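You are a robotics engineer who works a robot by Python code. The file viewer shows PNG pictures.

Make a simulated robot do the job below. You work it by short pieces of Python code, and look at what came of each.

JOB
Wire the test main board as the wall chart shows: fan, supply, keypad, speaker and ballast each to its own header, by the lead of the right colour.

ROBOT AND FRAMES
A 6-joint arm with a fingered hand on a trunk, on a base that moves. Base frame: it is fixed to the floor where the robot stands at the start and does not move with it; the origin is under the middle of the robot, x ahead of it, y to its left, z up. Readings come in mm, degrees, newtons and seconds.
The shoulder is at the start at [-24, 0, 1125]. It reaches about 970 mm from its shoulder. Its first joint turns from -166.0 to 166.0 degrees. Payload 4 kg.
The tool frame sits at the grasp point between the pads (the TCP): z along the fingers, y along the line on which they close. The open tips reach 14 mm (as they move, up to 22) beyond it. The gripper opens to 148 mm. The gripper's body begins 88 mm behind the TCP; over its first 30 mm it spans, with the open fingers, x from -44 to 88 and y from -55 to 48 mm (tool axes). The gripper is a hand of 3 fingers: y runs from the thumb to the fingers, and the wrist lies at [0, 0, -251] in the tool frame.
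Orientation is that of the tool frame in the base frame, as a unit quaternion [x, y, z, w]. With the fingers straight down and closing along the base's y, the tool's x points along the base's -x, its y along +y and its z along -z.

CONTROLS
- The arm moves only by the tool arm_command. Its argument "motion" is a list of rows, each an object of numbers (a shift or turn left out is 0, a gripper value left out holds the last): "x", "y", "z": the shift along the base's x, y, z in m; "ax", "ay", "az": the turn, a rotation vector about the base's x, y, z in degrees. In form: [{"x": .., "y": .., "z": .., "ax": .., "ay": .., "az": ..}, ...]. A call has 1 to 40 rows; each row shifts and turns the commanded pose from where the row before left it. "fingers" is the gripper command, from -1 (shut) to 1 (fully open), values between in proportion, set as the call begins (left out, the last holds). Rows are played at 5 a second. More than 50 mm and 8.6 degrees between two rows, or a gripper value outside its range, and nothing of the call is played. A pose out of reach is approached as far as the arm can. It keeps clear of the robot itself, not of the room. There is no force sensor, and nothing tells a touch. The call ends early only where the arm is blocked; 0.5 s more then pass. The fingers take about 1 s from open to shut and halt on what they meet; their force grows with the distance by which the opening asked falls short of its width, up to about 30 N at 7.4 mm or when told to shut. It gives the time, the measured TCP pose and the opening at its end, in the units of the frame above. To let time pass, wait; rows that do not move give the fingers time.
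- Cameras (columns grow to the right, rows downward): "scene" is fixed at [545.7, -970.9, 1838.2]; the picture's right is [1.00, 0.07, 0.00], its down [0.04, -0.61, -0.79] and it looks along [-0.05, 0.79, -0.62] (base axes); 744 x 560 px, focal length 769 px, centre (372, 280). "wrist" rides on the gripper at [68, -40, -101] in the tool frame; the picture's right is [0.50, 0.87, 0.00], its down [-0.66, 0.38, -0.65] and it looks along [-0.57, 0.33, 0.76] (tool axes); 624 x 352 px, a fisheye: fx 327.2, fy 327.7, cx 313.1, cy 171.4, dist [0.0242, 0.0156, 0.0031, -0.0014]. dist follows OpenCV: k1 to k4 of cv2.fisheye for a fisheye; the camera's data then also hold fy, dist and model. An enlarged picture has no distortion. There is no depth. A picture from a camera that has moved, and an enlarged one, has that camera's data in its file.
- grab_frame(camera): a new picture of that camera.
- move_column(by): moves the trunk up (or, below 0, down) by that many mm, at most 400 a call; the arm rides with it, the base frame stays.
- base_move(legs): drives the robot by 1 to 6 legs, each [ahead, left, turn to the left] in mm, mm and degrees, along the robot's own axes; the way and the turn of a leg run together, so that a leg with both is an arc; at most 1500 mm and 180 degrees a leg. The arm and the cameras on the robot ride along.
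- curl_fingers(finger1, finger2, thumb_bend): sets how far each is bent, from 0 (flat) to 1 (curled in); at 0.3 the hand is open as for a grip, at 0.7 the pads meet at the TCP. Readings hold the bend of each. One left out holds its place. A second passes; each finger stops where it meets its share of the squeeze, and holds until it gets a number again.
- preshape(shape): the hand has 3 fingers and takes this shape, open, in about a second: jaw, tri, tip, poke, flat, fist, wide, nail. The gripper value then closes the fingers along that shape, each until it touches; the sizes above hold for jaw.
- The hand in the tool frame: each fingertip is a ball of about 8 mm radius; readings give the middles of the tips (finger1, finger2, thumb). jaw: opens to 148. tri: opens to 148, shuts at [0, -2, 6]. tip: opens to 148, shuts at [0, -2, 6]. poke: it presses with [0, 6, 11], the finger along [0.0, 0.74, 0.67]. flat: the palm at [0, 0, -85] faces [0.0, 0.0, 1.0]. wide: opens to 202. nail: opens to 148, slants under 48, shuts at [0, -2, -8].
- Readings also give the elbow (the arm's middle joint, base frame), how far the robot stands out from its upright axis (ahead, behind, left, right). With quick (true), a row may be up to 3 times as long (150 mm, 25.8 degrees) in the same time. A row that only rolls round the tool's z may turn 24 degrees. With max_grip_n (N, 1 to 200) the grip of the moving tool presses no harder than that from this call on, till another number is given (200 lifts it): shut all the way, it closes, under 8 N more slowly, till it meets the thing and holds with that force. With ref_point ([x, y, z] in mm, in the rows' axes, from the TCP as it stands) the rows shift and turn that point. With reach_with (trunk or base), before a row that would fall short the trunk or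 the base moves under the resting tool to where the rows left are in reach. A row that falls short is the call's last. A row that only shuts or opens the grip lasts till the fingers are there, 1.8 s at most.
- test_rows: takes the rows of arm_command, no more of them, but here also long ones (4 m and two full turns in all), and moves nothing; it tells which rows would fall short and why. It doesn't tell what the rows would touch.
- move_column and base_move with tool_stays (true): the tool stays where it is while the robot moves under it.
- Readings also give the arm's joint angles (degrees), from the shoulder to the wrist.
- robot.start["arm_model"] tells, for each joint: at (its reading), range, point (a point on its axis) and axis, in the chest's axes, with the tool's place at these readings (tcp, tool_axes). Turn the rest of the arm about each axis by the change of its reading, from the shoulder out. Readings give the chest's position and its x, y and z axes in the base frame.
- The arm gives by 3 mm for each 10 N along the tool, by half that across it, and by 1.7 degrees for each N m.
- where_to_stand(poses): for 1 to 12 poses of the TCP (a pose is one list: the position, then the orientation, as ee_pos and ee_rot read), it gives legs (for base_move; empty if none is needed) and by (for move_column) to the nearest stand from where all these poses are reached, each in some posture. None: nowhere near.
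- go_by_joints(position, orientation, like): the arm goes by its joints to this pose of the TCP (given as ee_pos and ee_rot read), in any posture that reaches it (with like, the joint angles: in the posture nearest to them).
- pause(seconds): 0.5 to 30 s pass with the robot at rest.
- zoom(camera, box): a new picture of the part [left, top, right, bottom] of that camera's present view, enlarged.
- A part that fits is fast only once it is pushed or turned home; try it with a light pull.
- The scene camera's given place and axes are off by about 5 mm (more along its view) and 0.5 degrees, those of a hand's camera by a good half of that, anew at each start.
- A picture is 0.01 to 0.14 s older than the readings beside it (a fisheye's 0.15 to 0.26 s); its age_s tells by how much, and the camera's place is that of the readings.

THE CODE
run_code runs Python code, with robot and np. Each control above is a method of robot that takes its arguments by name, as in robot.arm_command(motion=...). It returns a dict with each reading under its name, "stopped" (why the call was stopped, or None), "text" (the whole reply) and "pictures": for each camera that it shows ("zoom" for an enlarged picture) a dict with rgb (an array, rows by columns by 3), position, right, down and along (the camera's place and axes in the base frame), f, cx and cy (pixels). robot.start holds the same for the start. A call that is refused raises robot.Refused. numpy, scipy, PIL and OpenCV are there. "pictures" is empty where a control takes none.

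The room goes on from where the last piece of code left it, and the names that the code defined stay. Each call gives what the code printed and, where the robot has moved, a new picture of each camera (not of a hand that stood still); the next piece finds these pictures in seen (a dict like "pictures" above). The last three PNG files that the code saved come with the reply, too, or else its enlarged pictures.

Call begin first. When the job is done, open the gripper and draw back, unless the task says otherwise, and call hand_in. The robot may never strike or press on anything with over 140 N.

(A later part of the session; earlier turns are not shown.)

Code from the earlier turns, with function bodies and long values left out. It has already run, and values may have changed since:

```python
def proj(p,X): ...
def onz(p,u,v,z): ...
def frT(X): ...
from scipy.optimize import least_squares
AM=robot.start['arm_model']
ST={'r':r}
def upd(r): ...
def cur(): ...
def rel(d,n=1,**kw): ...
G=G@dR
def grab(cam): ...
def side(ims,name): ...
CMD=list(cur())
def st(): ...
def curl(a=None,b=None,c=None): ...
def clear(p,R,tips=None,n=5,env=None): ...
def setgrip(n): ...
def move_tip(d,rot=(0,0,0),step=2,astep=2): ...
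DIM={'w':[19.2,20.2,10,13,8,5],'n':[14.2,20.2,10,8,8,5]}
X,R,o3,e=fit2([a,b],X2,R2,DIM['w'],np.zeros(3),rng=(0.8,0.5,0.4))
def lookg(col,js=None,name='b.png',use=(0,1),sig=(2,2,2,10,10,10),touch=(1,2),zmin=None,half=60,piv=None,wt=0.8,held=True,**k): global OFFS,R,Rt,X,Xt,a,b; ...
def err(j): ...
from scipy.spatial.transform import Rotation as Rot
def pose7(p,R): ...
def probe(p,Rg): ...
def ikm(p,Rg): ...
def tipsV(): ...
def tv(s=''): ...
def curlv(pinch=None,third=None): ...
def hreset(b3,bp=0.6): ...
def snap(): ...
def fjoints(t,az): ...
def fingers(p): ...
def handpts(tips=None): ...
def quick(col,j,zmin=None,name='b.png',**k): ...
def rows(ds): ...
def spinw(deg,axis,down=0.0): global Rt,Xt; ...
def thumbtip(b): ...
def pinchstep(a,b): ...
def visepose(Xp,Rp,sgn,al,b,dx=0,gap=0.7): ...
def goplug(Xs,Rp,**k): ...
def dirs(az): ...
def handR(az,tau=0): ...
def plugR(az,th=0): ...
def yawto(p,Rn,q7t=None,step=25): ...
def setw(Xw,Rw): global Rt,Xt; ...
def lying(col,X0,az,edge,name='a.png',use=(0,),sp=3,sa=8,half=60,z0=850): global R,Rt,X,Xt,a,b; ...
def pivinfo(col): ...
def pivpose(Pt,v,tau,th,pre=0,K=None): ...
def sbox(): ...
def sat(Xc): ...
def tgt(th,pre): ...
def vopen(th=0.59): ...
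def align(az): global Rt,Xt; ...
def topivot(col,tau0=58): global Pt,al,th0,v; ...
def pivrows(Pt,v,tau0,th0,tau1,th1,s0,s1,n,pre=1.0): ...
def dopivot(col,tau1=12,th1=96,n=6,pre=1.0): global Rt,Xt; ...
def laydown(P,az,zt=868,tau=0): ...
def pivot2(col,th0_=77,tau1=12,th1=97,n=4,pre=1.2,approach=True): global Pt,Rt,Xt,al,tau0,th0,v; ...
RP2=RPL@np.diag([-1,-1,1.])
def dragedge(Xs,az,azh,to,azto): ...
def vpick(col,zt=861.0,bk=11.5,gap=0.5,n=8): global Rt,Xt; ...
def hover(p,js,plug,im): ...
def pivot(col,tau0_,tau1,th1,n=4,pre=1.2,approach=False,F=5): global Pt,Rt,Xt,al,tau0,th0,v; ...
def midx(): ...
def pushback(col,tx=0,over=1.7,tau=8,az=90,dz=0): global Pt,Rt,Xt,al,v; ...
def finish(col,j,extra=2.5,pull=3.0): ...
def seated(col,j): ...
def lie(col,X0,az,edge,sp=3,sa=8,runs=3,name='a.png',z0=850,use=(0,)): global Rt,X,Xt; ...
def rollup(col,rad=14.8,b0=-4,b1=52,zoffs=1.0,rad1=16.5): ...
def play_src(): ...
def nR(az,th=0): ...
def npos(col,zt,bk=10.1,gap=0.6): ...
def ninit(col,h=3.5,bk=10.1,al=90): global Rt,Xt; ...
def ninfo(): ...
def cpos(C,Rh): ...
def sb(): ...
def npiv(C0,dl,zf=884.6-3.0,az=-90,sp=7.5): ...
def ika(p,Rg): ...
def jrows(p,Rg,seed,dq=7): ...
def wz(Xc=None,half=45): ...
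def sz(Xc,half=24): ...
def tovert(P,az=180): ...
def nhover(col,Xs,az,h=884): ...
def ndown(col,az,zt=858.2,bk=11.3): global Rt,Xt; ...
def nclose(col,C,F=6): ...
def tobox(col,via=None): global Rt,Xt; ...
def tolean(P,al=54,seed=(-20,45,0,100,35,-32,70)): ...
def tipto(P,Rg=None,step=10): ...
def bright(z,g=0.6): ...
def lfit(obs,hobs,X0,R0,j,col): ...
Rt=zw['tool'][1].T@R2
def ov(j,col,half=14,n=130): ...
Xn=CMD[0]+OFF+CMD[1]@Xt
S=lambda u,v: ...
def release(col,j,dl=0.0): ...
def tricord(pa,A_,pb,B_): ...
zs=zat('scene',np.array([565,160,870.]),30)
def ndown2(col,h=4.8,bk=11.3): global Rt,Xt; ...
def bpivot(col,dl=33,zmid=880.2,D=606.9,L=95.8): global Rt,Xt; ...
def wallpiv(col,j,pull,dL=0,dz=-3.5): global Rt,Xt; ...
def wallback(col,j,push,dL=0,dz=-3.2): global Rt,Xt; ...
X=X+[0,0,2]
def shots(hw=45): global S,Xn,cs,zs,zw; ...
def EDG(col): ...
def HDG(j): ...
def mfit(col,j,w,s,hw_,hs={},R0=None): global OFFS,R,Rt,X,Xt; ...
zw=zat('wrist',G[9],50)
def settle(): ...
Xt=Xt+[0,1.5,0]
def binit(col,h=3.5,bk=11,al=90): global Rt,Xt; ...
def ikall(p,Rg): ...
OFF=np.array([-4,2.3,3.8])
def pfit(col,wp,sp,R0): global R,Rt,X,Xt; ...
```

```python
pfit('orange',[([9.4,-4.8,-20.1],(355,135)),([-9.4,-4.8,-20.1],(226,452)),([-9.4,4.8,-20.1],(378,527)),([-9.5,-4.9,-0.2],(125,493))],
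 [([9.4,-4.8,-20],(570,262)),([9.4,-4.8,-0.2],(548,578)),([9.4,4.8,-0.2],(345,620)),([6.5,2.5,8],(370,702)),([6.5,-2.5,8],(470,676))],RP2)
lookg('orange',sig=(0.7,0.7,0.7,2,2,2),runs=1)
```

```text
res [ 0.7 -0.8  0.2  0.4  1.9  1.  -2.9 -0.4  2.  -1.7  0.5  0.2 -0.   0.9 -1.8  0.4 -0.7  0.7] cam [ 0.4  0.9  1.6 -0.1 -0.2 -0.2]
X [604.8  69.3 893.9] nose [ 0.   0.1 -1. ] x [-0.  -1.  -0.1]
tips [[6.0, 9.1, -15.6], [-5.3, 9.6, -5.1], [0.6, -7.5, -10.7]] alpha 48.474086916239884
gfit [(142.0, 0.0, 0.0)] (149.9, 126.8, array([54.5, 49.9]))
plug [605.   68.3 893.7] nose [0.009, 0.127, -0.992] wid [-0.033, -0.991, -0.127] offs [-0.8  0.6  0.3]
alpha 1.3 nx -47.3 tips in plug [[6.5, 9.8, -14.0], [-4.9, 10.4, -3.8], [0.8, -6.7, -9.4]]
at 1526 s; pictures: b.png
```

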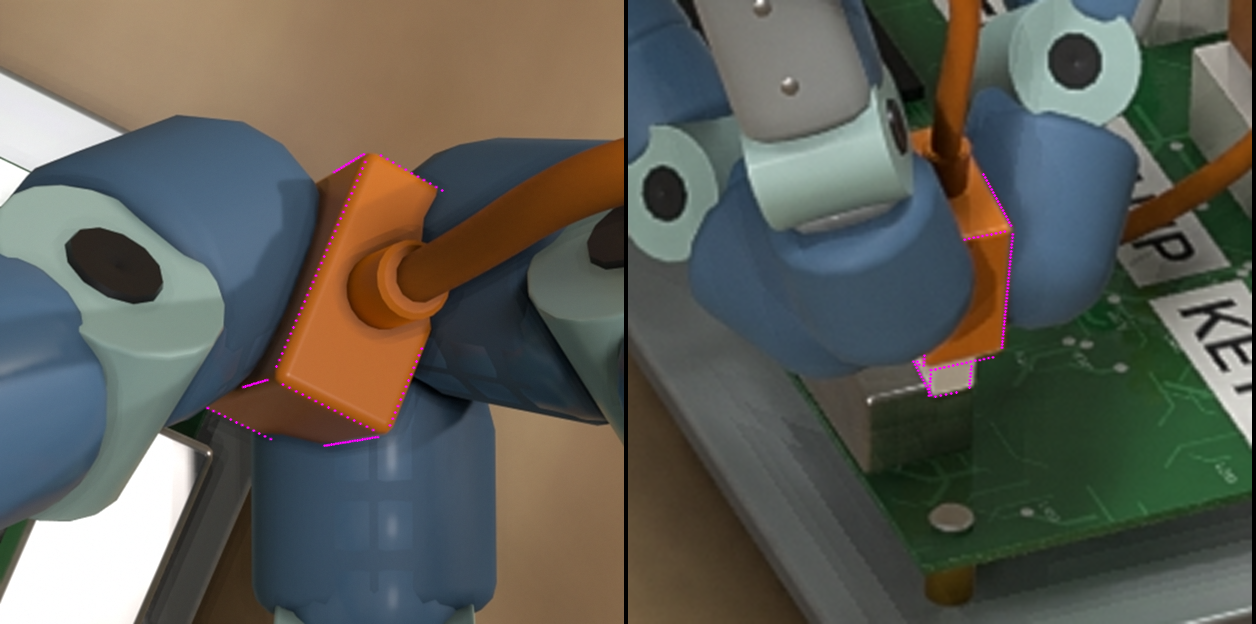

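```python
Rg=RP2@Rt.T; print(Rg,handR(90,47))
Rg=handR(90,47)
tipto([605,68,975],Rg,step=15); ims=[sat(np.array([660,80,930.]))] 
tipto([700,30,985],Rg,step=15)
settle(); st()
```

```text
[[ 0.  -1.   0. ]
 [-0.7 -0.  -0.7]
 [ 0.7  0.  -0.7]] [[-0.  -1.  -0. ]
 [-0.7  0.  -0.7]
 [ 0.7  0.  -0.7]]
t 1529.7 p [ 694.1   34.6 1004.6] -cmd [-2.4  2.4  2. ] [0.2 0.2 0.6] q [-16.0, 46.6, 0.0, 74.0, -48.0, 76.2, -143.2] tips [[7.7, 2.8, 7.6], [-7.6, 2.8, 6.1], [1.0, -14.0, 6.8]] [0.7, 0.7, 0.68]
at 1530 s; pictures: scene, wrist, 3677_zoom.png
```

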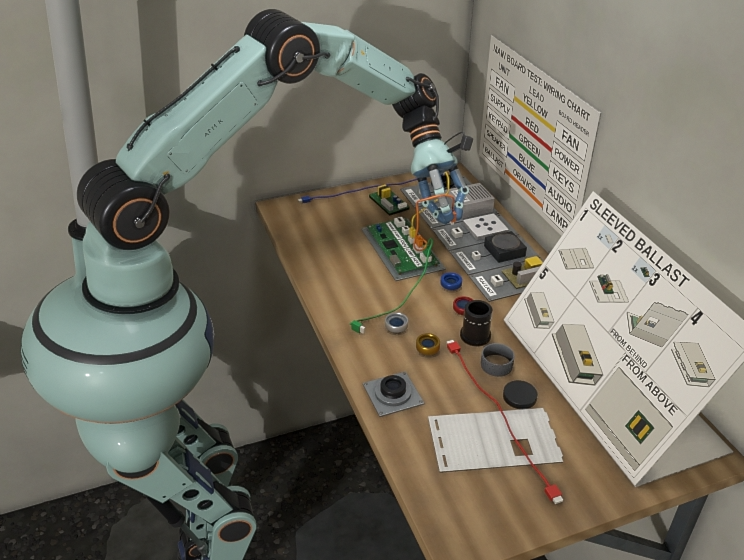

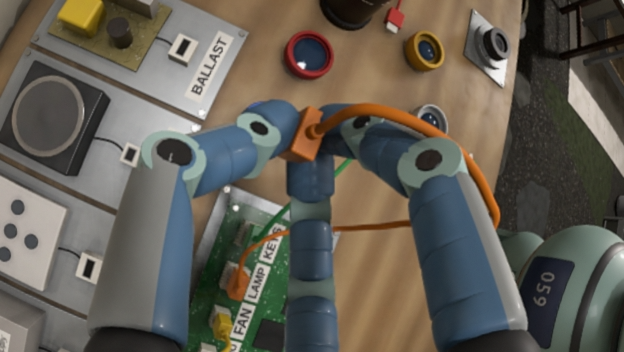

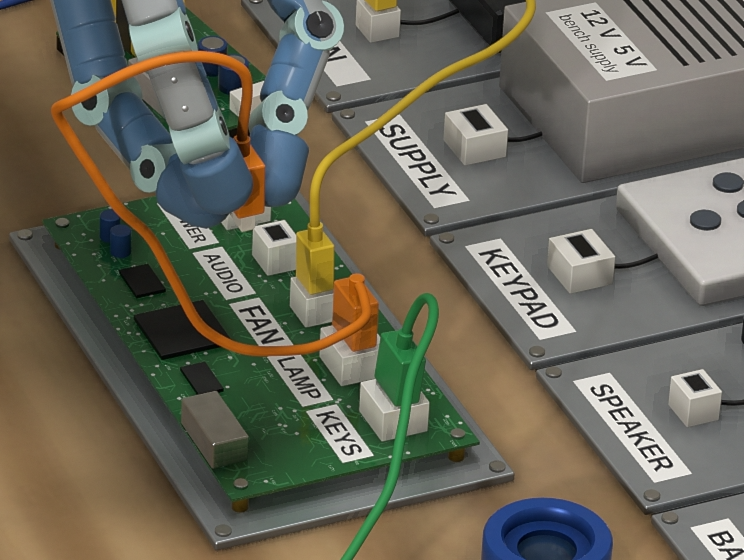

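```python
tipto([783,-33,960],step=15); tipto([783,-33,900],step=12); settle(); st()
side([sat(np.array([740,20,900.]))],'a.png')
```

```text
t 1533.8 p [773.4 -28.5 921.4] -cmd [-6.   2.2  3.8] [0.2 0.2 0.5] q [-8.9, 66.1, 0.0, 47.7, -49.0, 76.0, -152.7] tips [[7.7, 2.8, 7.6], [-7.6, 2.8, 6.1], [1.0, -14.0, 6.8]] [0.7, 0.7, 0.68]
at 1534 s; pictures: scene, wrist, a.png
```

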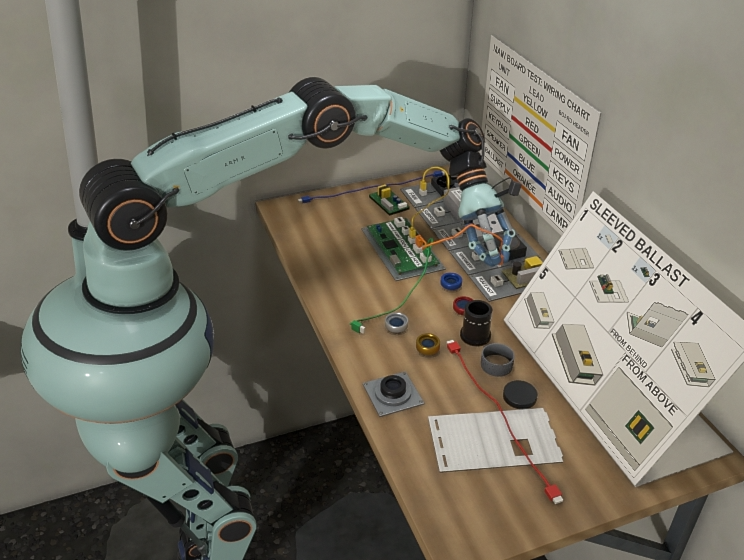

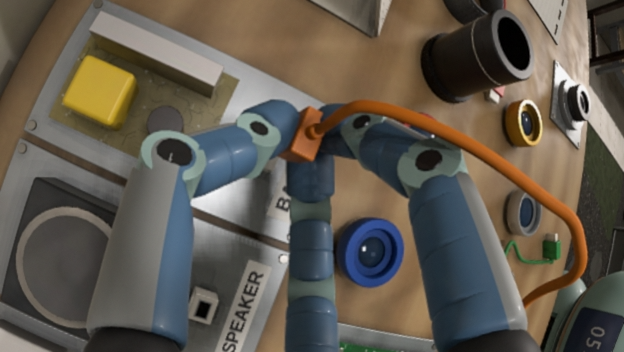

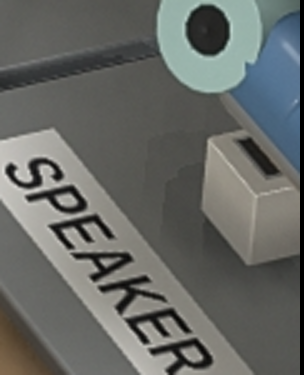

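```python
setgrip(20); r=curl(0.70,0.70,0.75); print(r['fingertips'])
tipto([785,-13,877],step=8); settle(); lookg('orange',js=[9],sig=(1.2,1.2,1.2,3,3,3),runs=3); print(err(9)); st()
```

```text
[[7.0, 6.5, 5.3], [-7.1, 5.6, 7.0], [0.0, -9.0, 6.0]]
camfix [-1.3 -1.1  0. ] 104.9
gfit [(98.9, 0.0, 0.0), (98.4, 0.1, 0.5), (98.0, 0.1, 0.4)] (29.2, 0.7, array([52.8, 48.1]))
plug [779.5 -13.3 885.4] nose [0.067, 0.091, -0.994] wid [0.029, -0.996, -0.089] offs [-0.2  0.6  0.5]
alpha 6.6 nx -51.8 tips in plug [[4.1, 9.5, -14.8], [-3.3, 9.3, -2.6], [0.6, -5.6, -7.8]]
tip-slot [-2.8 20.6  9.6] shoulder [-3.3 19.9 17.6] rot err [ 5.1 -3.9  1.5]
(array([-2.9, 20.9,  9.8]), array([ 5.1, -3.9,  1.5]))
t 1537.6 p [778.   -9.  896.8] -cmd [-3.5  1.7  2.2] [0.2 0.2 0.5] q [-10.4, 70.4, 0.0, 42.9, -48.5, 77.4, -152.2] tips [[7.0, 6.5, 5.3], [-7.1, 5.6, 7.0], [0.0, -9.0, 6.0]] [0.69, 0.69, 0.69]
at 1538 s; pictures: scene, wrist, b.png
```

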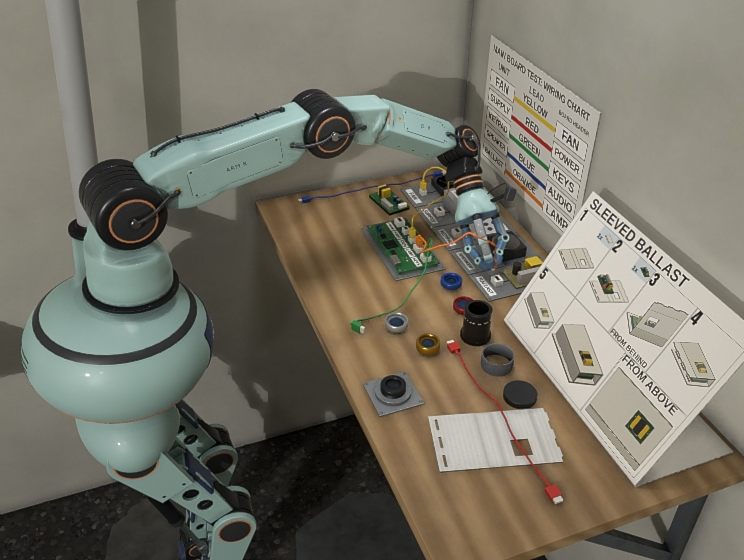

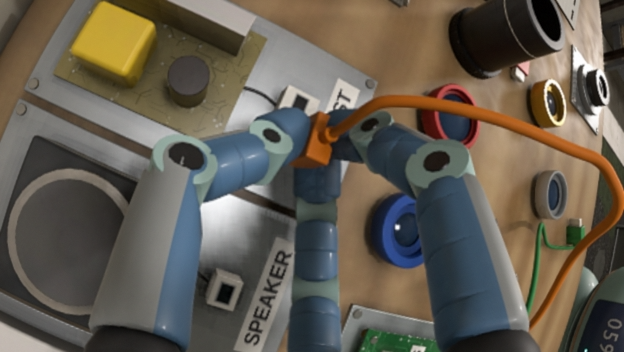

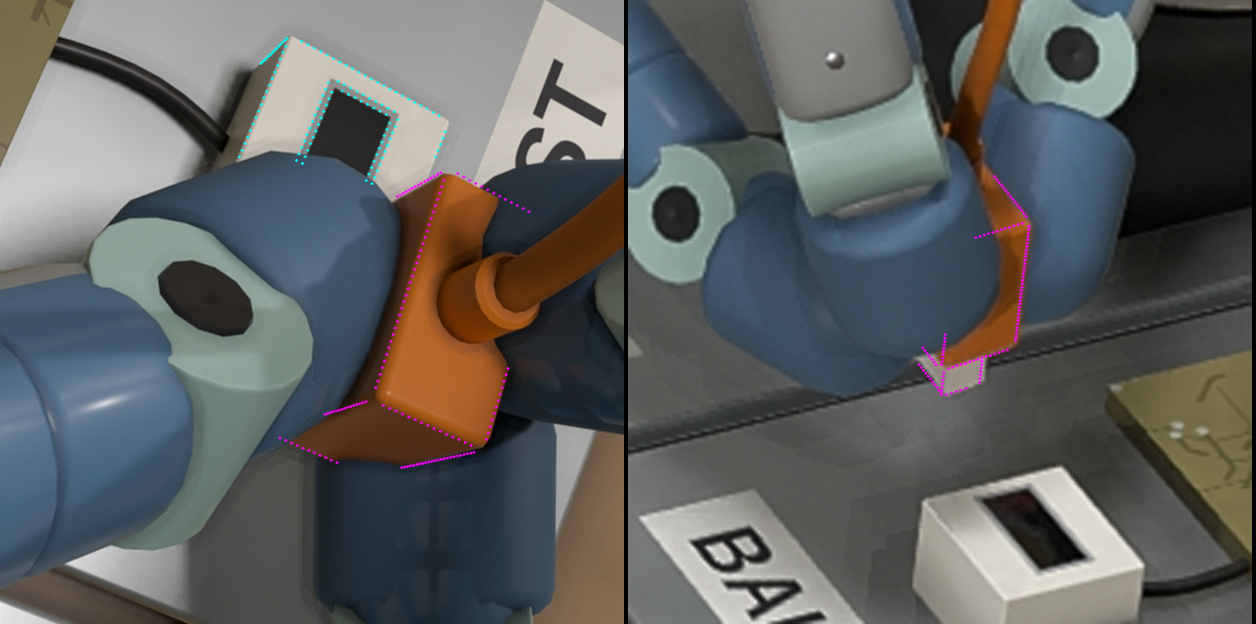

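```python
move_tip([2.9,-5,-2],(-1.5,4.5,-1.5)); settle(); lookg('orange',js=[9],sig=(1,1,1,2,2,2),runs=2); print(err(9)); st()
```

```text
camfix [-0.  -0.3 -0.1] 66.4
gfit [(114.6, 0.0, 0.0), (114.4, 0.0, 0.1)] (61.6, 37.9, array([53. , 50.7]))
plug [783.9 -17.9 883.7] nose [-0.007, 0.069, -0.998] wid [-0.006, -0.998, -0.069] offs [-0.2  0.4  0.4]
alpha 7.1 nx -52.3 tips in plug [[4.0, 9.4, -15.1], [-3.2, 9.3, -2.9], [0.6, -5.7, -8.0]]
tip-slot [ 1.  15.8  7.9] shoulder [ 1.  15.3 15.8] rot err [ 3.9  0.4 -0.4]
(array([ 0.9, 16.1,  8. ]), array([ 3.9,  0.4, -0.4]))
t 1539.8 p [781.  -13.3 896.3] -cmd [-5.   1.8  3.5] [-0.   0.3  0.5] q [-10.1, 82.0, 0.0, 20.3, -47.4, 89.4, -163.0] tips [[7.0, 6.5, 5.3], [-7.1, 5.6, 7.0], [0.0, -9.0, 6.0]] [0.69, 0.69, 0.69]
at 1540 s; pictures: scene, wrist, b.png
```

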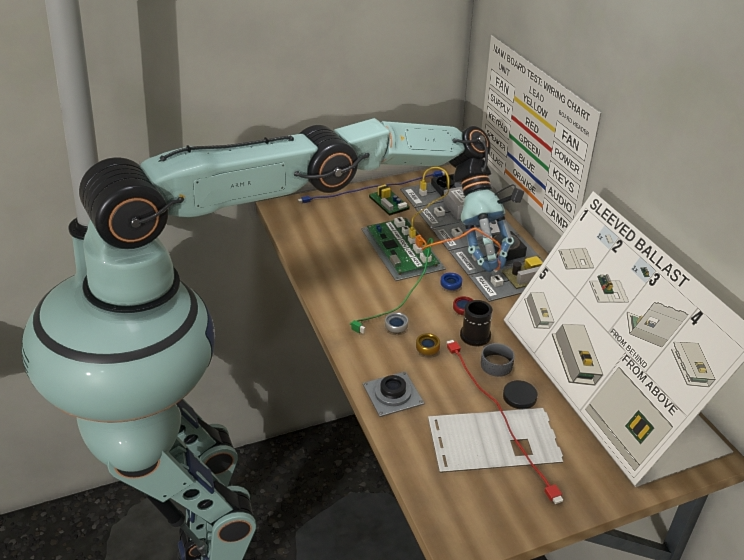

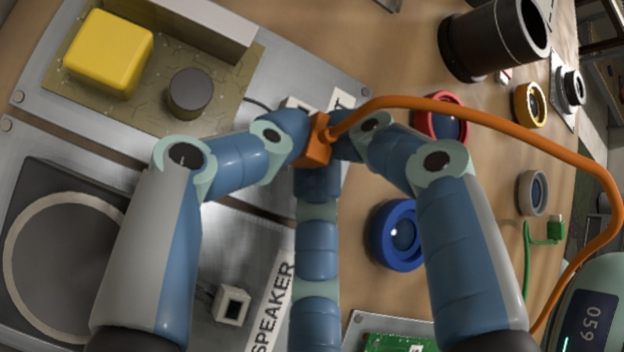

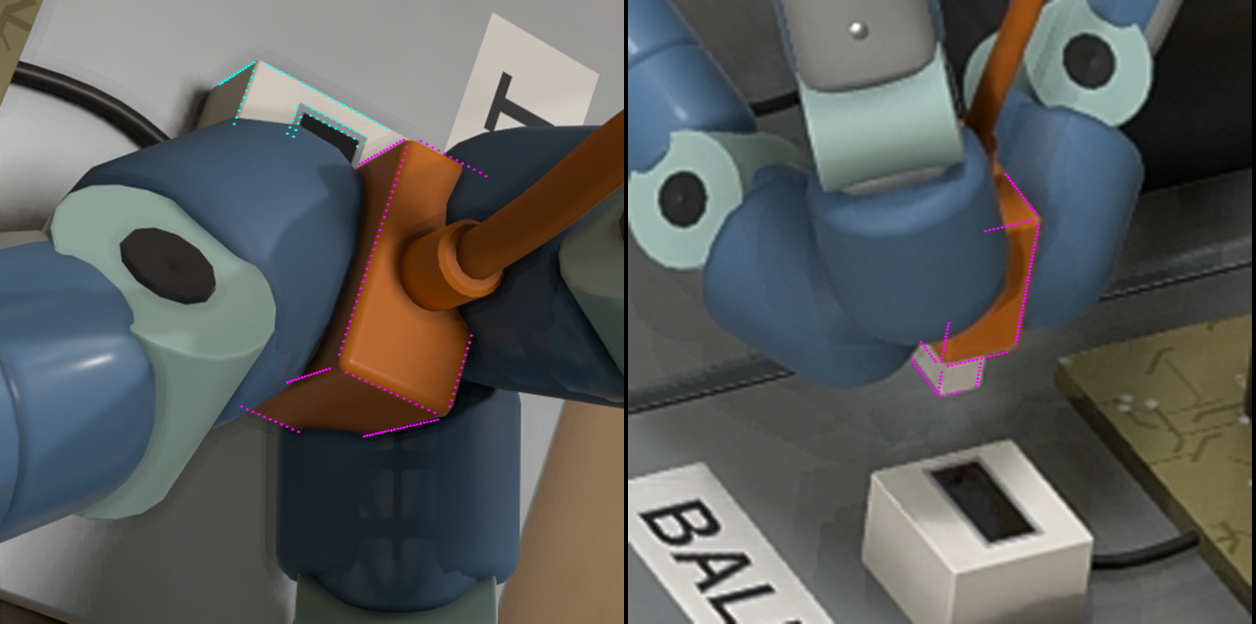

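```python
Rg=handR(90,44)
tipto([783,-20,960],Rg,step=12); tipto([700,30,985],step=15); tipto([605,64,975],step=15); tipto([603,62,895],step=15); settle()
setgrip(8)
for b in (0.68,0.67):
    r=curl(None,None,b); print(b,r['fingertips'],r['bend'])
settle(); lookg('orange',sig=(1,1,1,3,3,3),runs=2); print(pivinfo('orange'),midx())
```

```text
0.68 [[6.9, 7.4, 7.1], [-7.9, 8.3, 6.8], [-0.4, -11.6, 6.1]] [0.69, 0.69, 0.69]
0.67 [[7.3, 6.9, 7.3], [-7.9, 8.3, 6.8], [-0.4, -11.6, 6.1]] [0.68, 0.68, 0.69]
gfit [(161.0, 0.0, 0.0), (153.5, 0.9, 2.1)] (226.7, 215.3, array([54.6, 43.2]))
plug [602.5  60.7 900.7] nose [0.053, 0.255, -0.965] wid [0.089, -0.964, -0.25] offs [-0.6  0.3  0.1]
alpha 6.8 nx -58.4 tips in plug [[4.2, 9.7, -16.3], [-5.0, 12.2, -3.8], [-0.6, -8.1, -9.9]]
(array([-0.3, -3.9,  6.1]), array([-5.9,  0. , 17.9]), np.float64(58.5991424095035)) [ -0.5   1.4 -10. ]
at 1552 s; pictures: scene, wrist, b.png
```

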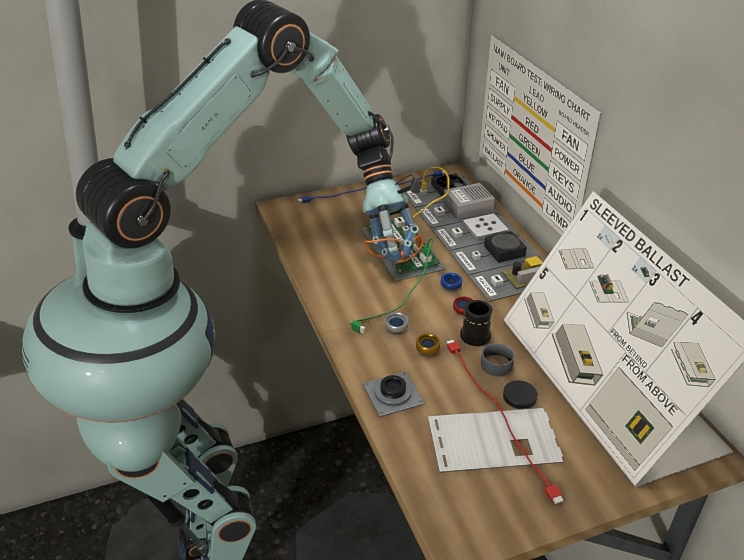

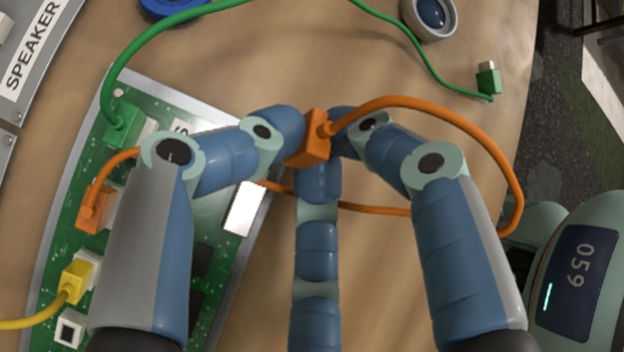

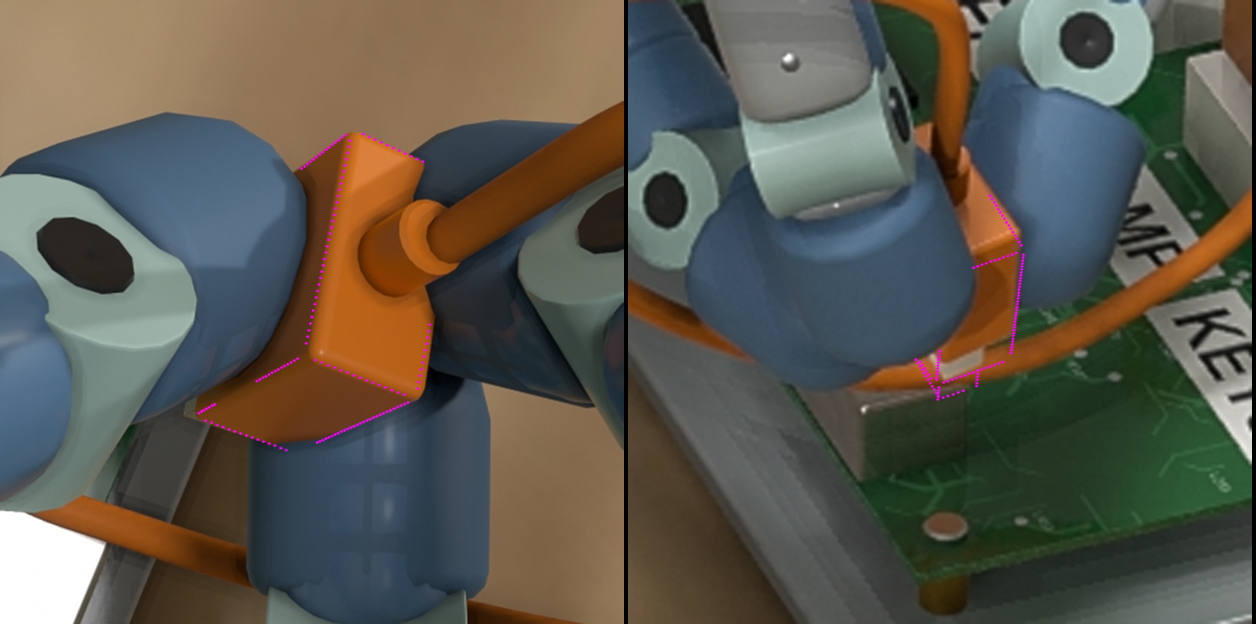

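```python
Xt=Xt+Rt[:,2]*-0.5
pivot('orange',40,28,88,n=4,approach=False,F=8); settle(); lookg('orange',sig=(1.5,1.2,1.5,4,5,4),runs=2); print(pivinfo('orange'),midx())
```

```text
gfit [(163.2, 0.0, 0.0), (162.6, 0.1, 0.2), (162.6, 0.1, 0.2)] (211.1, 210.9, array([52.1, 48. ]))
plug [604.   69.9 894.4] nose [0.176, 0.122, -0.977] wid [0.097, -0.99, -0.106] offs [0.  0.3 0.4]
alpha 12.6 nx -34.6 tips in plug [[4.8, 9.8, -14.0], [-8.1, 10.6, -5.7], [-1.4, -7.2, -8.7]]
[-0.2 -3.1  6.4] [-5.1  0.  16.7] 35.27349153243212
t 1559.6 p [599.3  73.6 908. ] -cmd [-5.6  3.7  2.8] [-0.2  0.2  0.7] q [-15.9, 39.8, 0.0, 99.3, -38.4, 50.5, -136.2] tips [[7.5, 6.9, 7.6], [-7.8, 7.3, 7.2], [0.0, -10.1, 5.0]] [0.68, 0.68, 0.67]
gfit [(162.7, 0.0, 0.0), (162.6, 0.0, 0.1)] (212.9, 210.4, array([52.2, 47.5]))
plug [604.2  69.9 894.4] nose [0.182, 0.125, -0.975] wid [0.099, -0.989, -0.108] offs [-0.   0.3  0.3]
alpha 13.1 nx -34.7 tips in plug [[4.8, 9.8, -14.0], [-8.1, 10.7, -5.7], [-1.4, -7.1, -8.7]]
(array([-0.2, -3.2,  6.4]), array([-5.1,  0. , 16.7]), np.float64(35.443194718612595)) [-1.5  1.6 -9.3]
at 1560 s; pictures: scene, wrist, a.png, b.png
```

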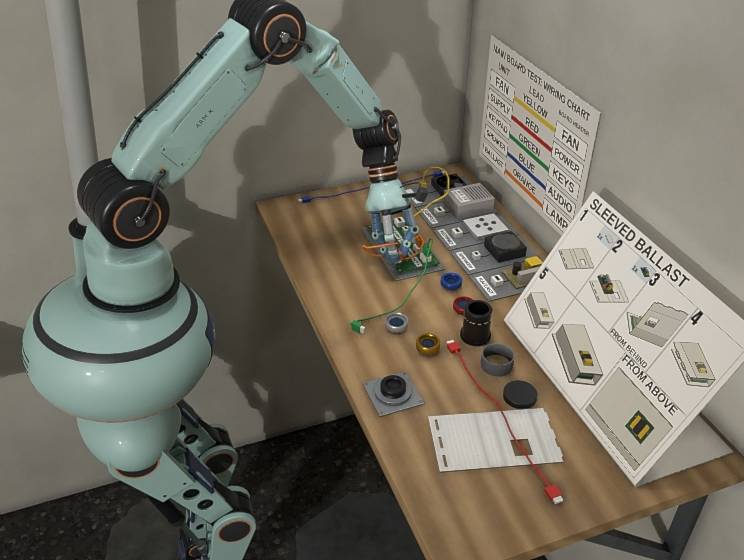

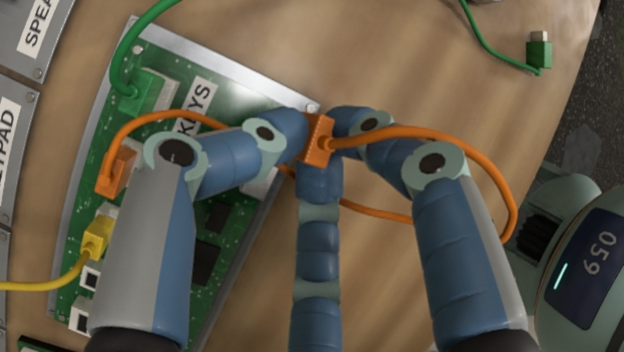

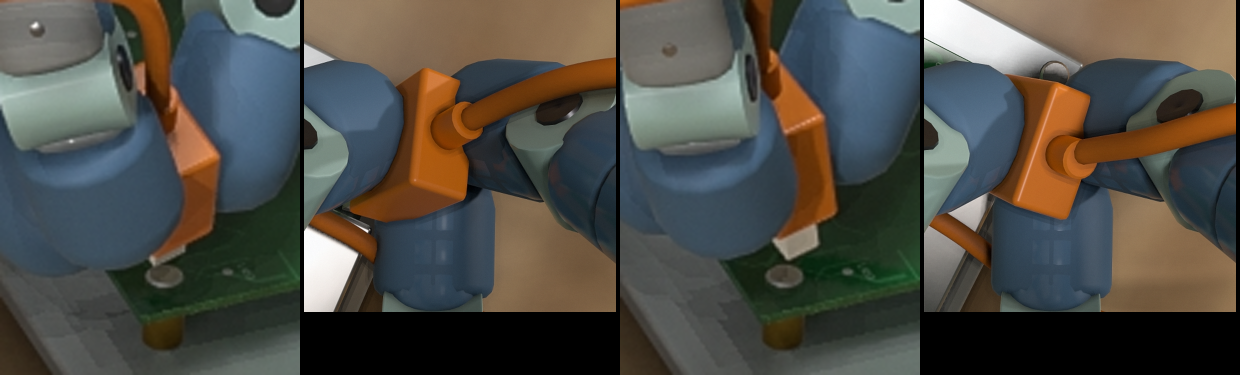

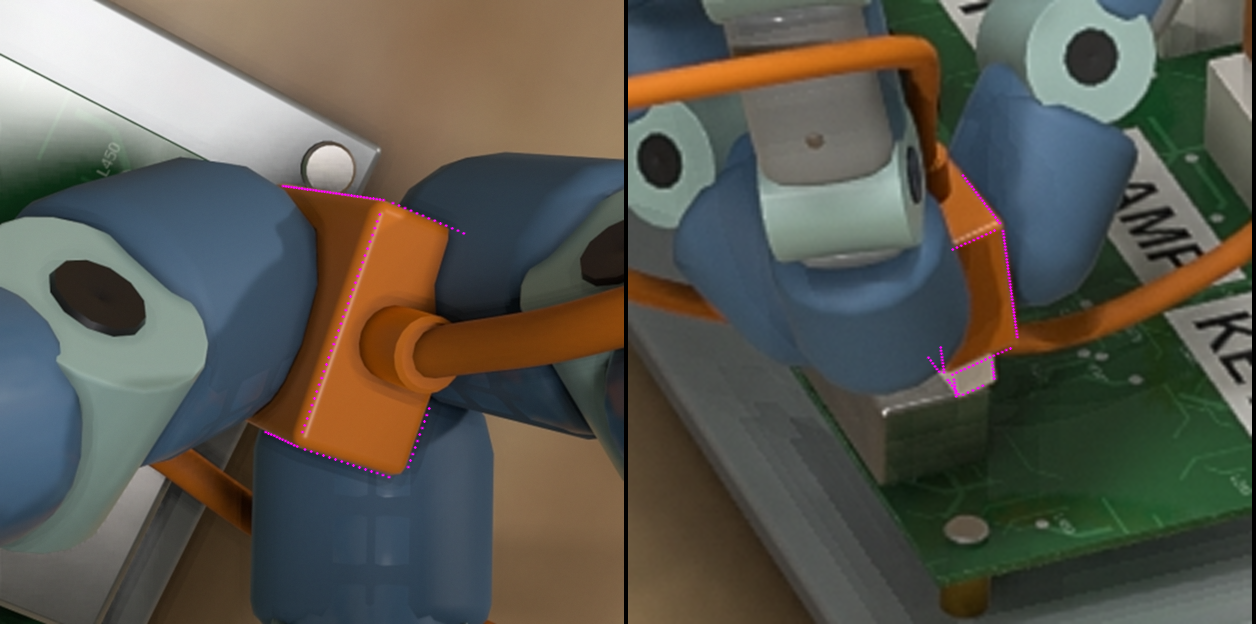

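```python
for k in (1,0.7,0.4):
    Rsq=RP2@Rt.T; dR=Rot.from_matrix(Rsq@handR(90,35).T).as_rotvec(); Rg=Rot.from_rotvec(dR*k).as_matrix()@handR(90,35)
    p=G[9]-[0,0,5]-OFF-Rg@Xt; print(k,np.degrees(dR),ikall(p,Rg),clear(p+OFF+[0,0,5],Rg,n=4))
print({k:v for k,v in ST['r'].items() if k not in('pictures','text')})
```

```text
1 [ 0.  10.8 -5.1] [] [('f2.0', 'sballast', -2.6), ('f3.0', 'sballast', 0.0), ('f3.1', 'bcap', 2.0), ('f1.0', 'sballast', 5.4)]
0.7 [ 0.  10.8 -5.1] [] [('f2.0', 'sballast', -3.0), ('f3.0', 'sballast', 0.4), ('f3.1', 'bcap', 4.6), ('f1.0', 'sballast', 4.9)]
0.4 [ 0.  10.8 -5.1] [[-5.0, 76.0, 0.0, 29.0, -35.0, 80.0, -165.0]] [('f2.0', 'sballast', -3.3), ('f3.0', 'sballast', 0.8), ('f1.0', 'sballast', 4.4), ('f3.1', 'bcap', 7.2)]
{'stopped': None, 't': 1560.1, 'ee_pos': [512.1, 320.0, 907.9], 'ee_rot': [0.821, -0.516, 0.205, 0.131], 'gripper_width': 4.4, 'shape': 'fingers', 'bend': [0.68, 0.68, 0.67], 'fingertips': [[7.5, 6.9, 7.6], [-7.8, 7.3, 7.2], [0.0, -10.1, 5.0]], 'joint angles': [-15.9, 39.8, 0.0, 99.3, -38.4, 50.5, -136.3], 'elbow': [292.4, 270.7, 1389.3], "joints allow a turn about the tool's z of": [310.0, -30.0], 'trunk travel left (down, up)': [-300.0, 17.0], 'robot x, y, heading': [76.7, 95.5, 24.7], 'stands out': [551.0, 260.0, 337.0, 260.0], 'chest position': [36.1, 74.4, 1155.4], 'chest axes': [[0.9044, 0.415, -0.0988], [-0.417, 0.9089, 0.0], [0.0898, 0.0412, 0.9951]]}
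at 1560 s; pictures: none, as the robot has not moved
```

```python
Rg=RP2@Rt.T; p=G[9]-[0,0,5]-OFF-Rg@Xt
for sh in ([20,0,0],[40,0,0],[60,0,0],[0,40,0],[0,80,0],[30,60,0],[0,0,-100],[20,0,-100],[0,-40,0]):
    print(sh,ikall(p-sh,Rg))
q=Rot.from_matrix(np.stack([frT(Rg[:,i]) for i in range(3)],1)).as_quat()
print(robot.where_to_stand(poses=[list(map(float,np.r_[frT(p),q]))])['text'])
z=robot.zoom(camera='scene',box=[60,200,420,560])
```

```text
[20, 0, 0] []
[40, 0, 0] [[-5.0, 74.0, 0.0, 36.0, -34.0, 84.0, -164.0]]
[60, 0, 0] [[-5.0, 68.0, 0.0, 48.0, -34.0, 78.0, -160.0]]
[0, 40, 0] []
[0, 80, 0] []
[30, 60, 0] [[-0.0, 77.0, 0.0, 29.0, -35.0, 84.0, -170.0]]
[0, 0, -100] []
[20, 0, -100] []
[0, -40, 0] []
legs: [[225.0, 0.0, 0.0]]
by: -100.0
at 1560 s; pictures: scene, wrist, 3739_zoom.png
```

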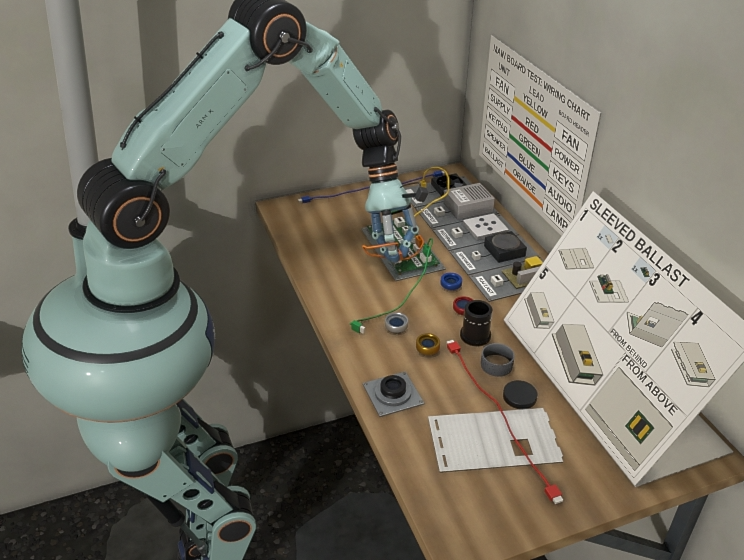

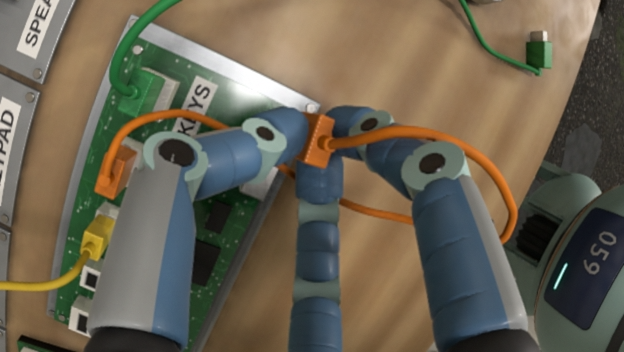

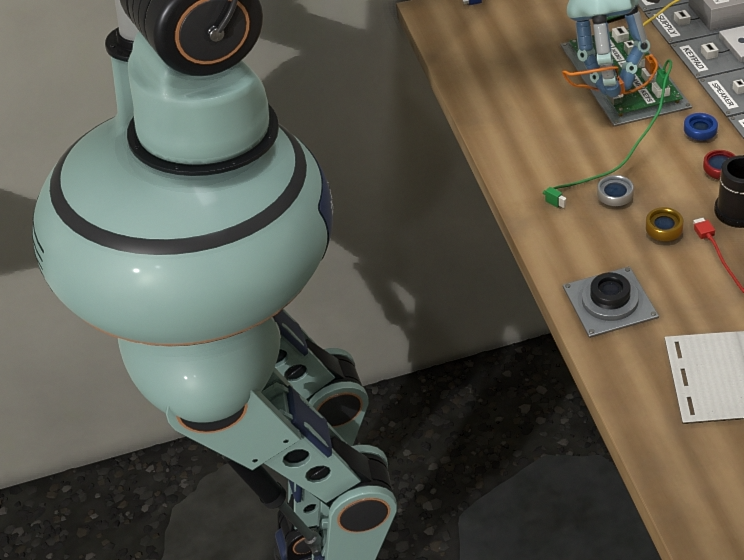

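```python
s=grab('scene')
def ray(p,u,v):
    d=p['along']+p['right']*(u-p['cx'])/p['f']+p['down']*(v-p['cy'])/p['f']; return p['position'],d/np.linalg.norm(d)
for nm,uv,Ls in (('knee R',(237,448),(-20,-60,-100)),('knee R front',(252,448),(-20,-60,-100)),('knee L',(226,397),(130,170,210)),('chest front',(214,335),(54,))):
    o,d=ray(s,*uv)
    print(nm,[(o+d*(L-o[1])/d[1]).round() for L in Ls])
print(AM['range'])
```

```text
knee R [array([207., -20., 563.]), array([203., -60., 609.]), array([ 198., -100.,  656.])]
knee R front [array([238., -20., 549.]), array([233., -60., 596.]), array([ 227., -100.,  644.])]
knee L [array([217., 130., 566.]), array([222., 170., 525.]), array([226., 210., 484.])]
chest front [array([205.,  54., 820.])]
[[-164.0, 164.0], [-84.0, 118.0], [0.0, 0.0], [2.0, 147.0], [-164.0, 164.0], [-115.0, 115.0], [-172.0, 172.0]]
at 1560 s; pictures: none, as the robot has not moved
```

```python
import cv2
def ray(p,u,v):
    if p.get('dist') is not None and p.get('model','fisheye')=='fisheye' and np.any(p['dist']):
        K=np.array([[p['f'],0,p['cx']],[0,p.get('fy',p['f']),p['cy']],[0,0,1.]]); x,y=cv2.fisheye.undistortPoints(np.array([[[u,v]]],float),K,np.array(p['dist'],float))[0,0]
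    else: x,y=(u-p['cx'])/p['f'],(v-p['cy'])/p.get('fy',p['f'])
    d=p['along']+p['right']*x+p['down']*y; return p['position'],d/np.linalg.norm(d)
w=grab('wrist'); print([k for k in w]); P=onz(w,500,100,850); print(P,proj(w,P))
P=onz(s,400,300,850); print(P,proj(s,P))
tipto([640,50,975],step=15); settle(); st(); print(ST['r']['stands out'])
```

```text
['position', 'right', 'down', 'along', 'f', 'cx', 'cy', 'fy', 'dist', 'model', 'age_s', 'rgb', 'tips', 'tool']
[473.  -16.9 850. ] [[500. 100.]]
[575.9  -8.2 850. ] [[400. 300.]]
t 1562.4 p [632.9  53.9 997.4] -cmd [-4.7  4.2  4. ] [-0.2  0.2  0.7] q [-13.2, 33.8, 0.0, 92.0, -33.7, 60.2, -147.6] tips [[7.5, 6.9, 7.6], [-7.8, 7.3, 7.2], [0.0, -10.1, 5.0]] [0.68, 0.68, 0.67]
[584.0, 260.0, 337.0, 260.0]
at 1562 s; pictures: scene, wrist
```

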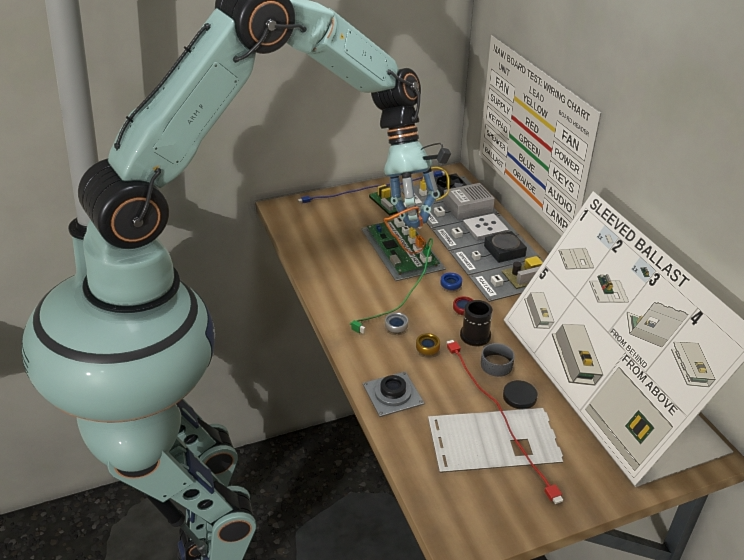

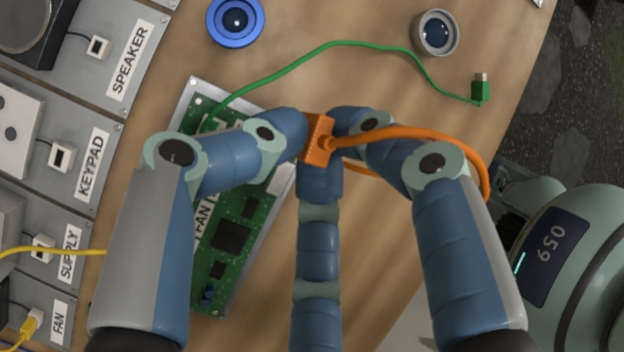

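```python
def basemove(leg):
    p0,R0=cur(); r=upd(robot.base_move(legs=[leg])); p1,R1=cur(); dR=R1@R0.T
    CMD[:]=[p1+(CMD[0]-p0),dR@CMD[1]]; print(r['stopped'],r['robot x, y, heading'],p1-p0,np.degrees(Rot.from_matrix(dR).as_rotvec()))
basemove([75,0,0]); settle(); st()
Rg=RP2@Rt.T; p=G[9]-[0,0,5]-OFF-Rg@Xt; print(ikall(p,Rg))
```

```text
None [142.5, 124.2, 24.6] [76.1 -0.3 -0.5] [0. 0. 0.]
t 1565.0 p [707.2  53.4 998. ] -cmd [-6.5  4.   5.1] [-0.2  0.2  0.7] q [-13.3, 33.7, 0.0, 92.2, -33.7, 60.1, -147.5] tips [[7.5, 6.9, 7.6], [-7.8, 7.3, 7.2], [0.0, -10.1, 5.0]] [0.68, 0.68, 0.67]
[[-5.0, 64.0, 0.0, 56.0, -35.0, 75.0, -158.0]]
at 1565 s; pictures: scene, wrist
```

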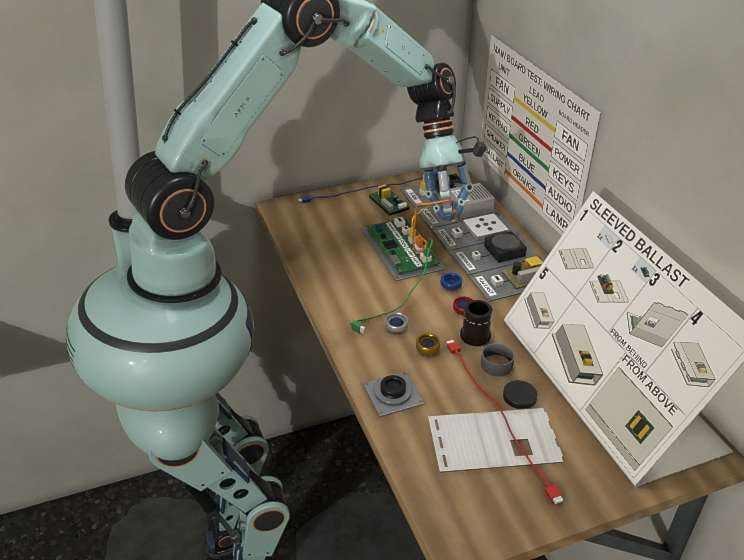

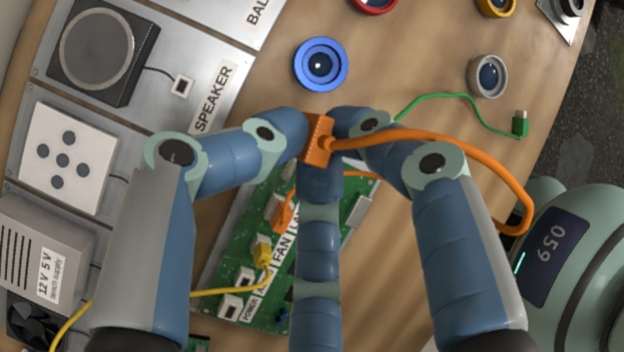

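```python
tipto([783,-15,965],Rg,step=12); tipto([783.5,-15,900],step=12); print(clear(cur()[0]-[0,0,23],cur()[1],n=4)); tipto([783.5,-15,877],step=8); settle()
lookg('orange',js=[9],sig=(1.2,1.2,1.2,3,3,3),runs=3); print(err(9)); st()
```

```text
[('f3.1', 'bcap', 19.6), ('f3.0', 'sballast', 21.8), ('f2.0', 'sballast', 22.9), ('f3.0', 'bcap', 24.2)]
camfix [-0.2 -0.4 -0.3] 144.8
gfit [(143.3, 0.0, 0.0), (143.2, 0.3, 0.7), (142.5, 0.1, 0.3)] (142.5, 133.4, array([50.9, 52.6]))
plug [779.8 -14.6 886.9] nose [-0.0, 0.01, -1.0] wid [0.048, -0.999, -0.01] offs [0.  0.2 0.2]
alpha 13.5 nx -35.4 tips in plug [[4.2, 10.1, -13.5], [-8.6, 10.5, -5.0], [-1.2, -7.0, -7.9]]
tip-slot [-3.  18.7 11.1] shoulder [-3.  18.6 19.1] rot err [ 0.6 -0.   2.7]
(array([-3. , 18.8, 11.2]), array([ 0.6, -0. ,  2.7]))
t 1570.1 p [778.9  -8.9 901.3] -cmd [-6.8  3.3  5.5] [-0.1  0.3  0.4] q [-7.4, 61.0, 0.0, 58.2, -34.3, 76.6, -157.2] tips [[7.5, 6.9, 7.6], [-7.8, 7.3, 7.2], [0.0, -10.1, 5.0]] [0.68, 0.68, 0.67]
at 1570 s; pictures: scene, wrist, b.png
```

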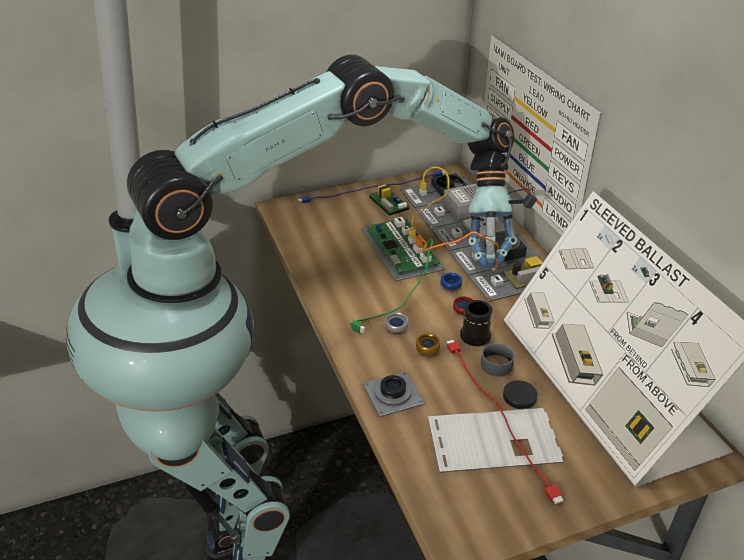

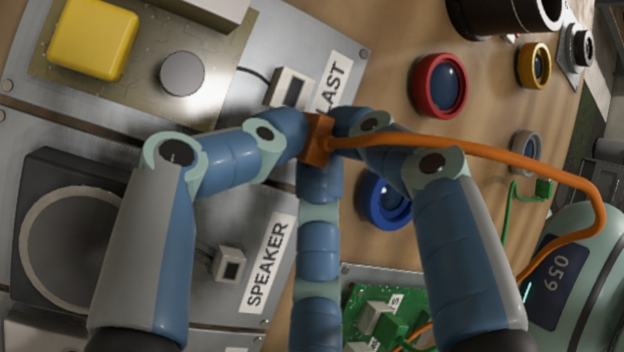

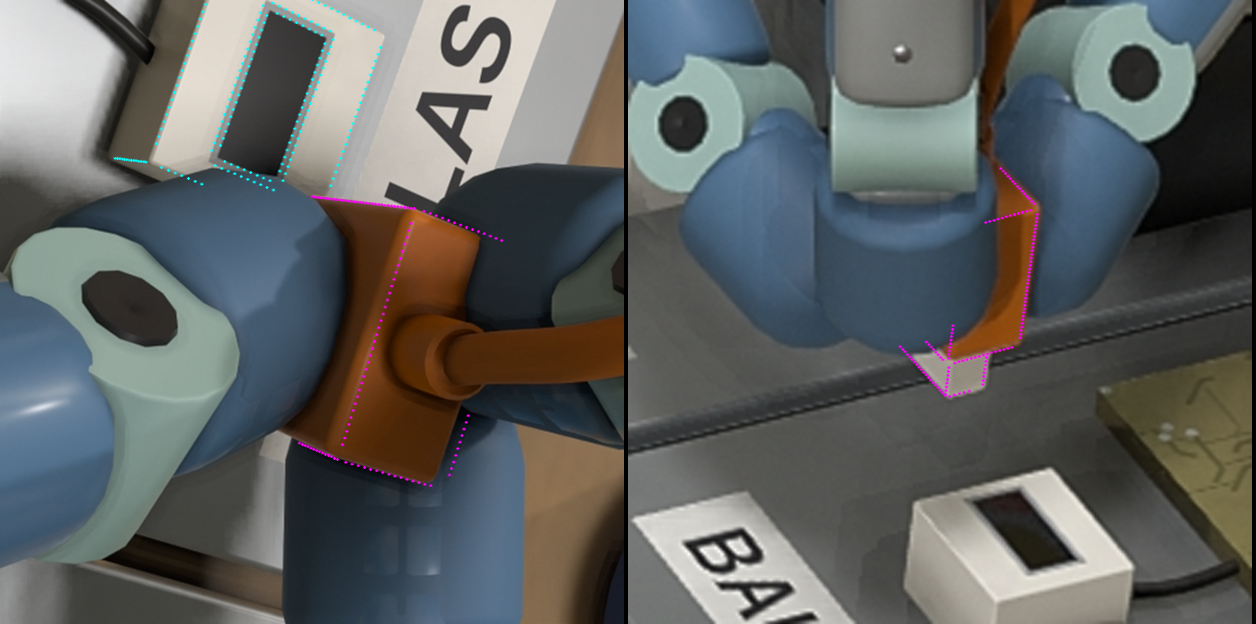

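```python
move_tip([3,-18.8,-8.2],(0,0,-2.7),step=4); settle()
lookg('orange',js=[9],sig=(0.7,0.7,0.7,1.5,1.5,1.5),runs=1); print(err(9)); st(); side([ov(9,'orange')],'a.png')
```

```text
camfix [ 1.   0.1 -0.3] 15.8
gfit [(130.6, 0.0, 0.0)] (161.1, 144.5, array([34.7, 53.2]))
plug [784.8 -32.4 877.9] nose [0.001, 0.008, -1.0] wid [-0.009, -1.0, -0.008] offs [-0.4  0.3  0.1]
alpha 13.5 nx -35.2 tips in plug [[4.3, 9.1, -12.9], [-8.5, 9.6, -4.4], [-1.3, -8.0, -7.3]]
tip-slot [2.  0.8 2. ] shoulder [ 2.   0.8 10. ] rot err [ 0.5 -0.  -0.5]
(array([1.8, 1. , 2.1]), array([ 0.5, -0. , -0.5]))
t 1572.1 p [783.3 -27.3 891.7] -cmd [-5.6  3.6  4.1] [-0.   0.3  0.7] q [-5.6, 63.5, 0.0, 54.3, -33.5, 78.1, -157.6] tips [[7.5, 6.9, 7.6], [-7.8, 7.3, 7.2], [0.0, -10.1, 5.0]] [0.68, 0.68, 0.67]
at 1572 s; pictures: scene, wrist, b.png, a.png
```

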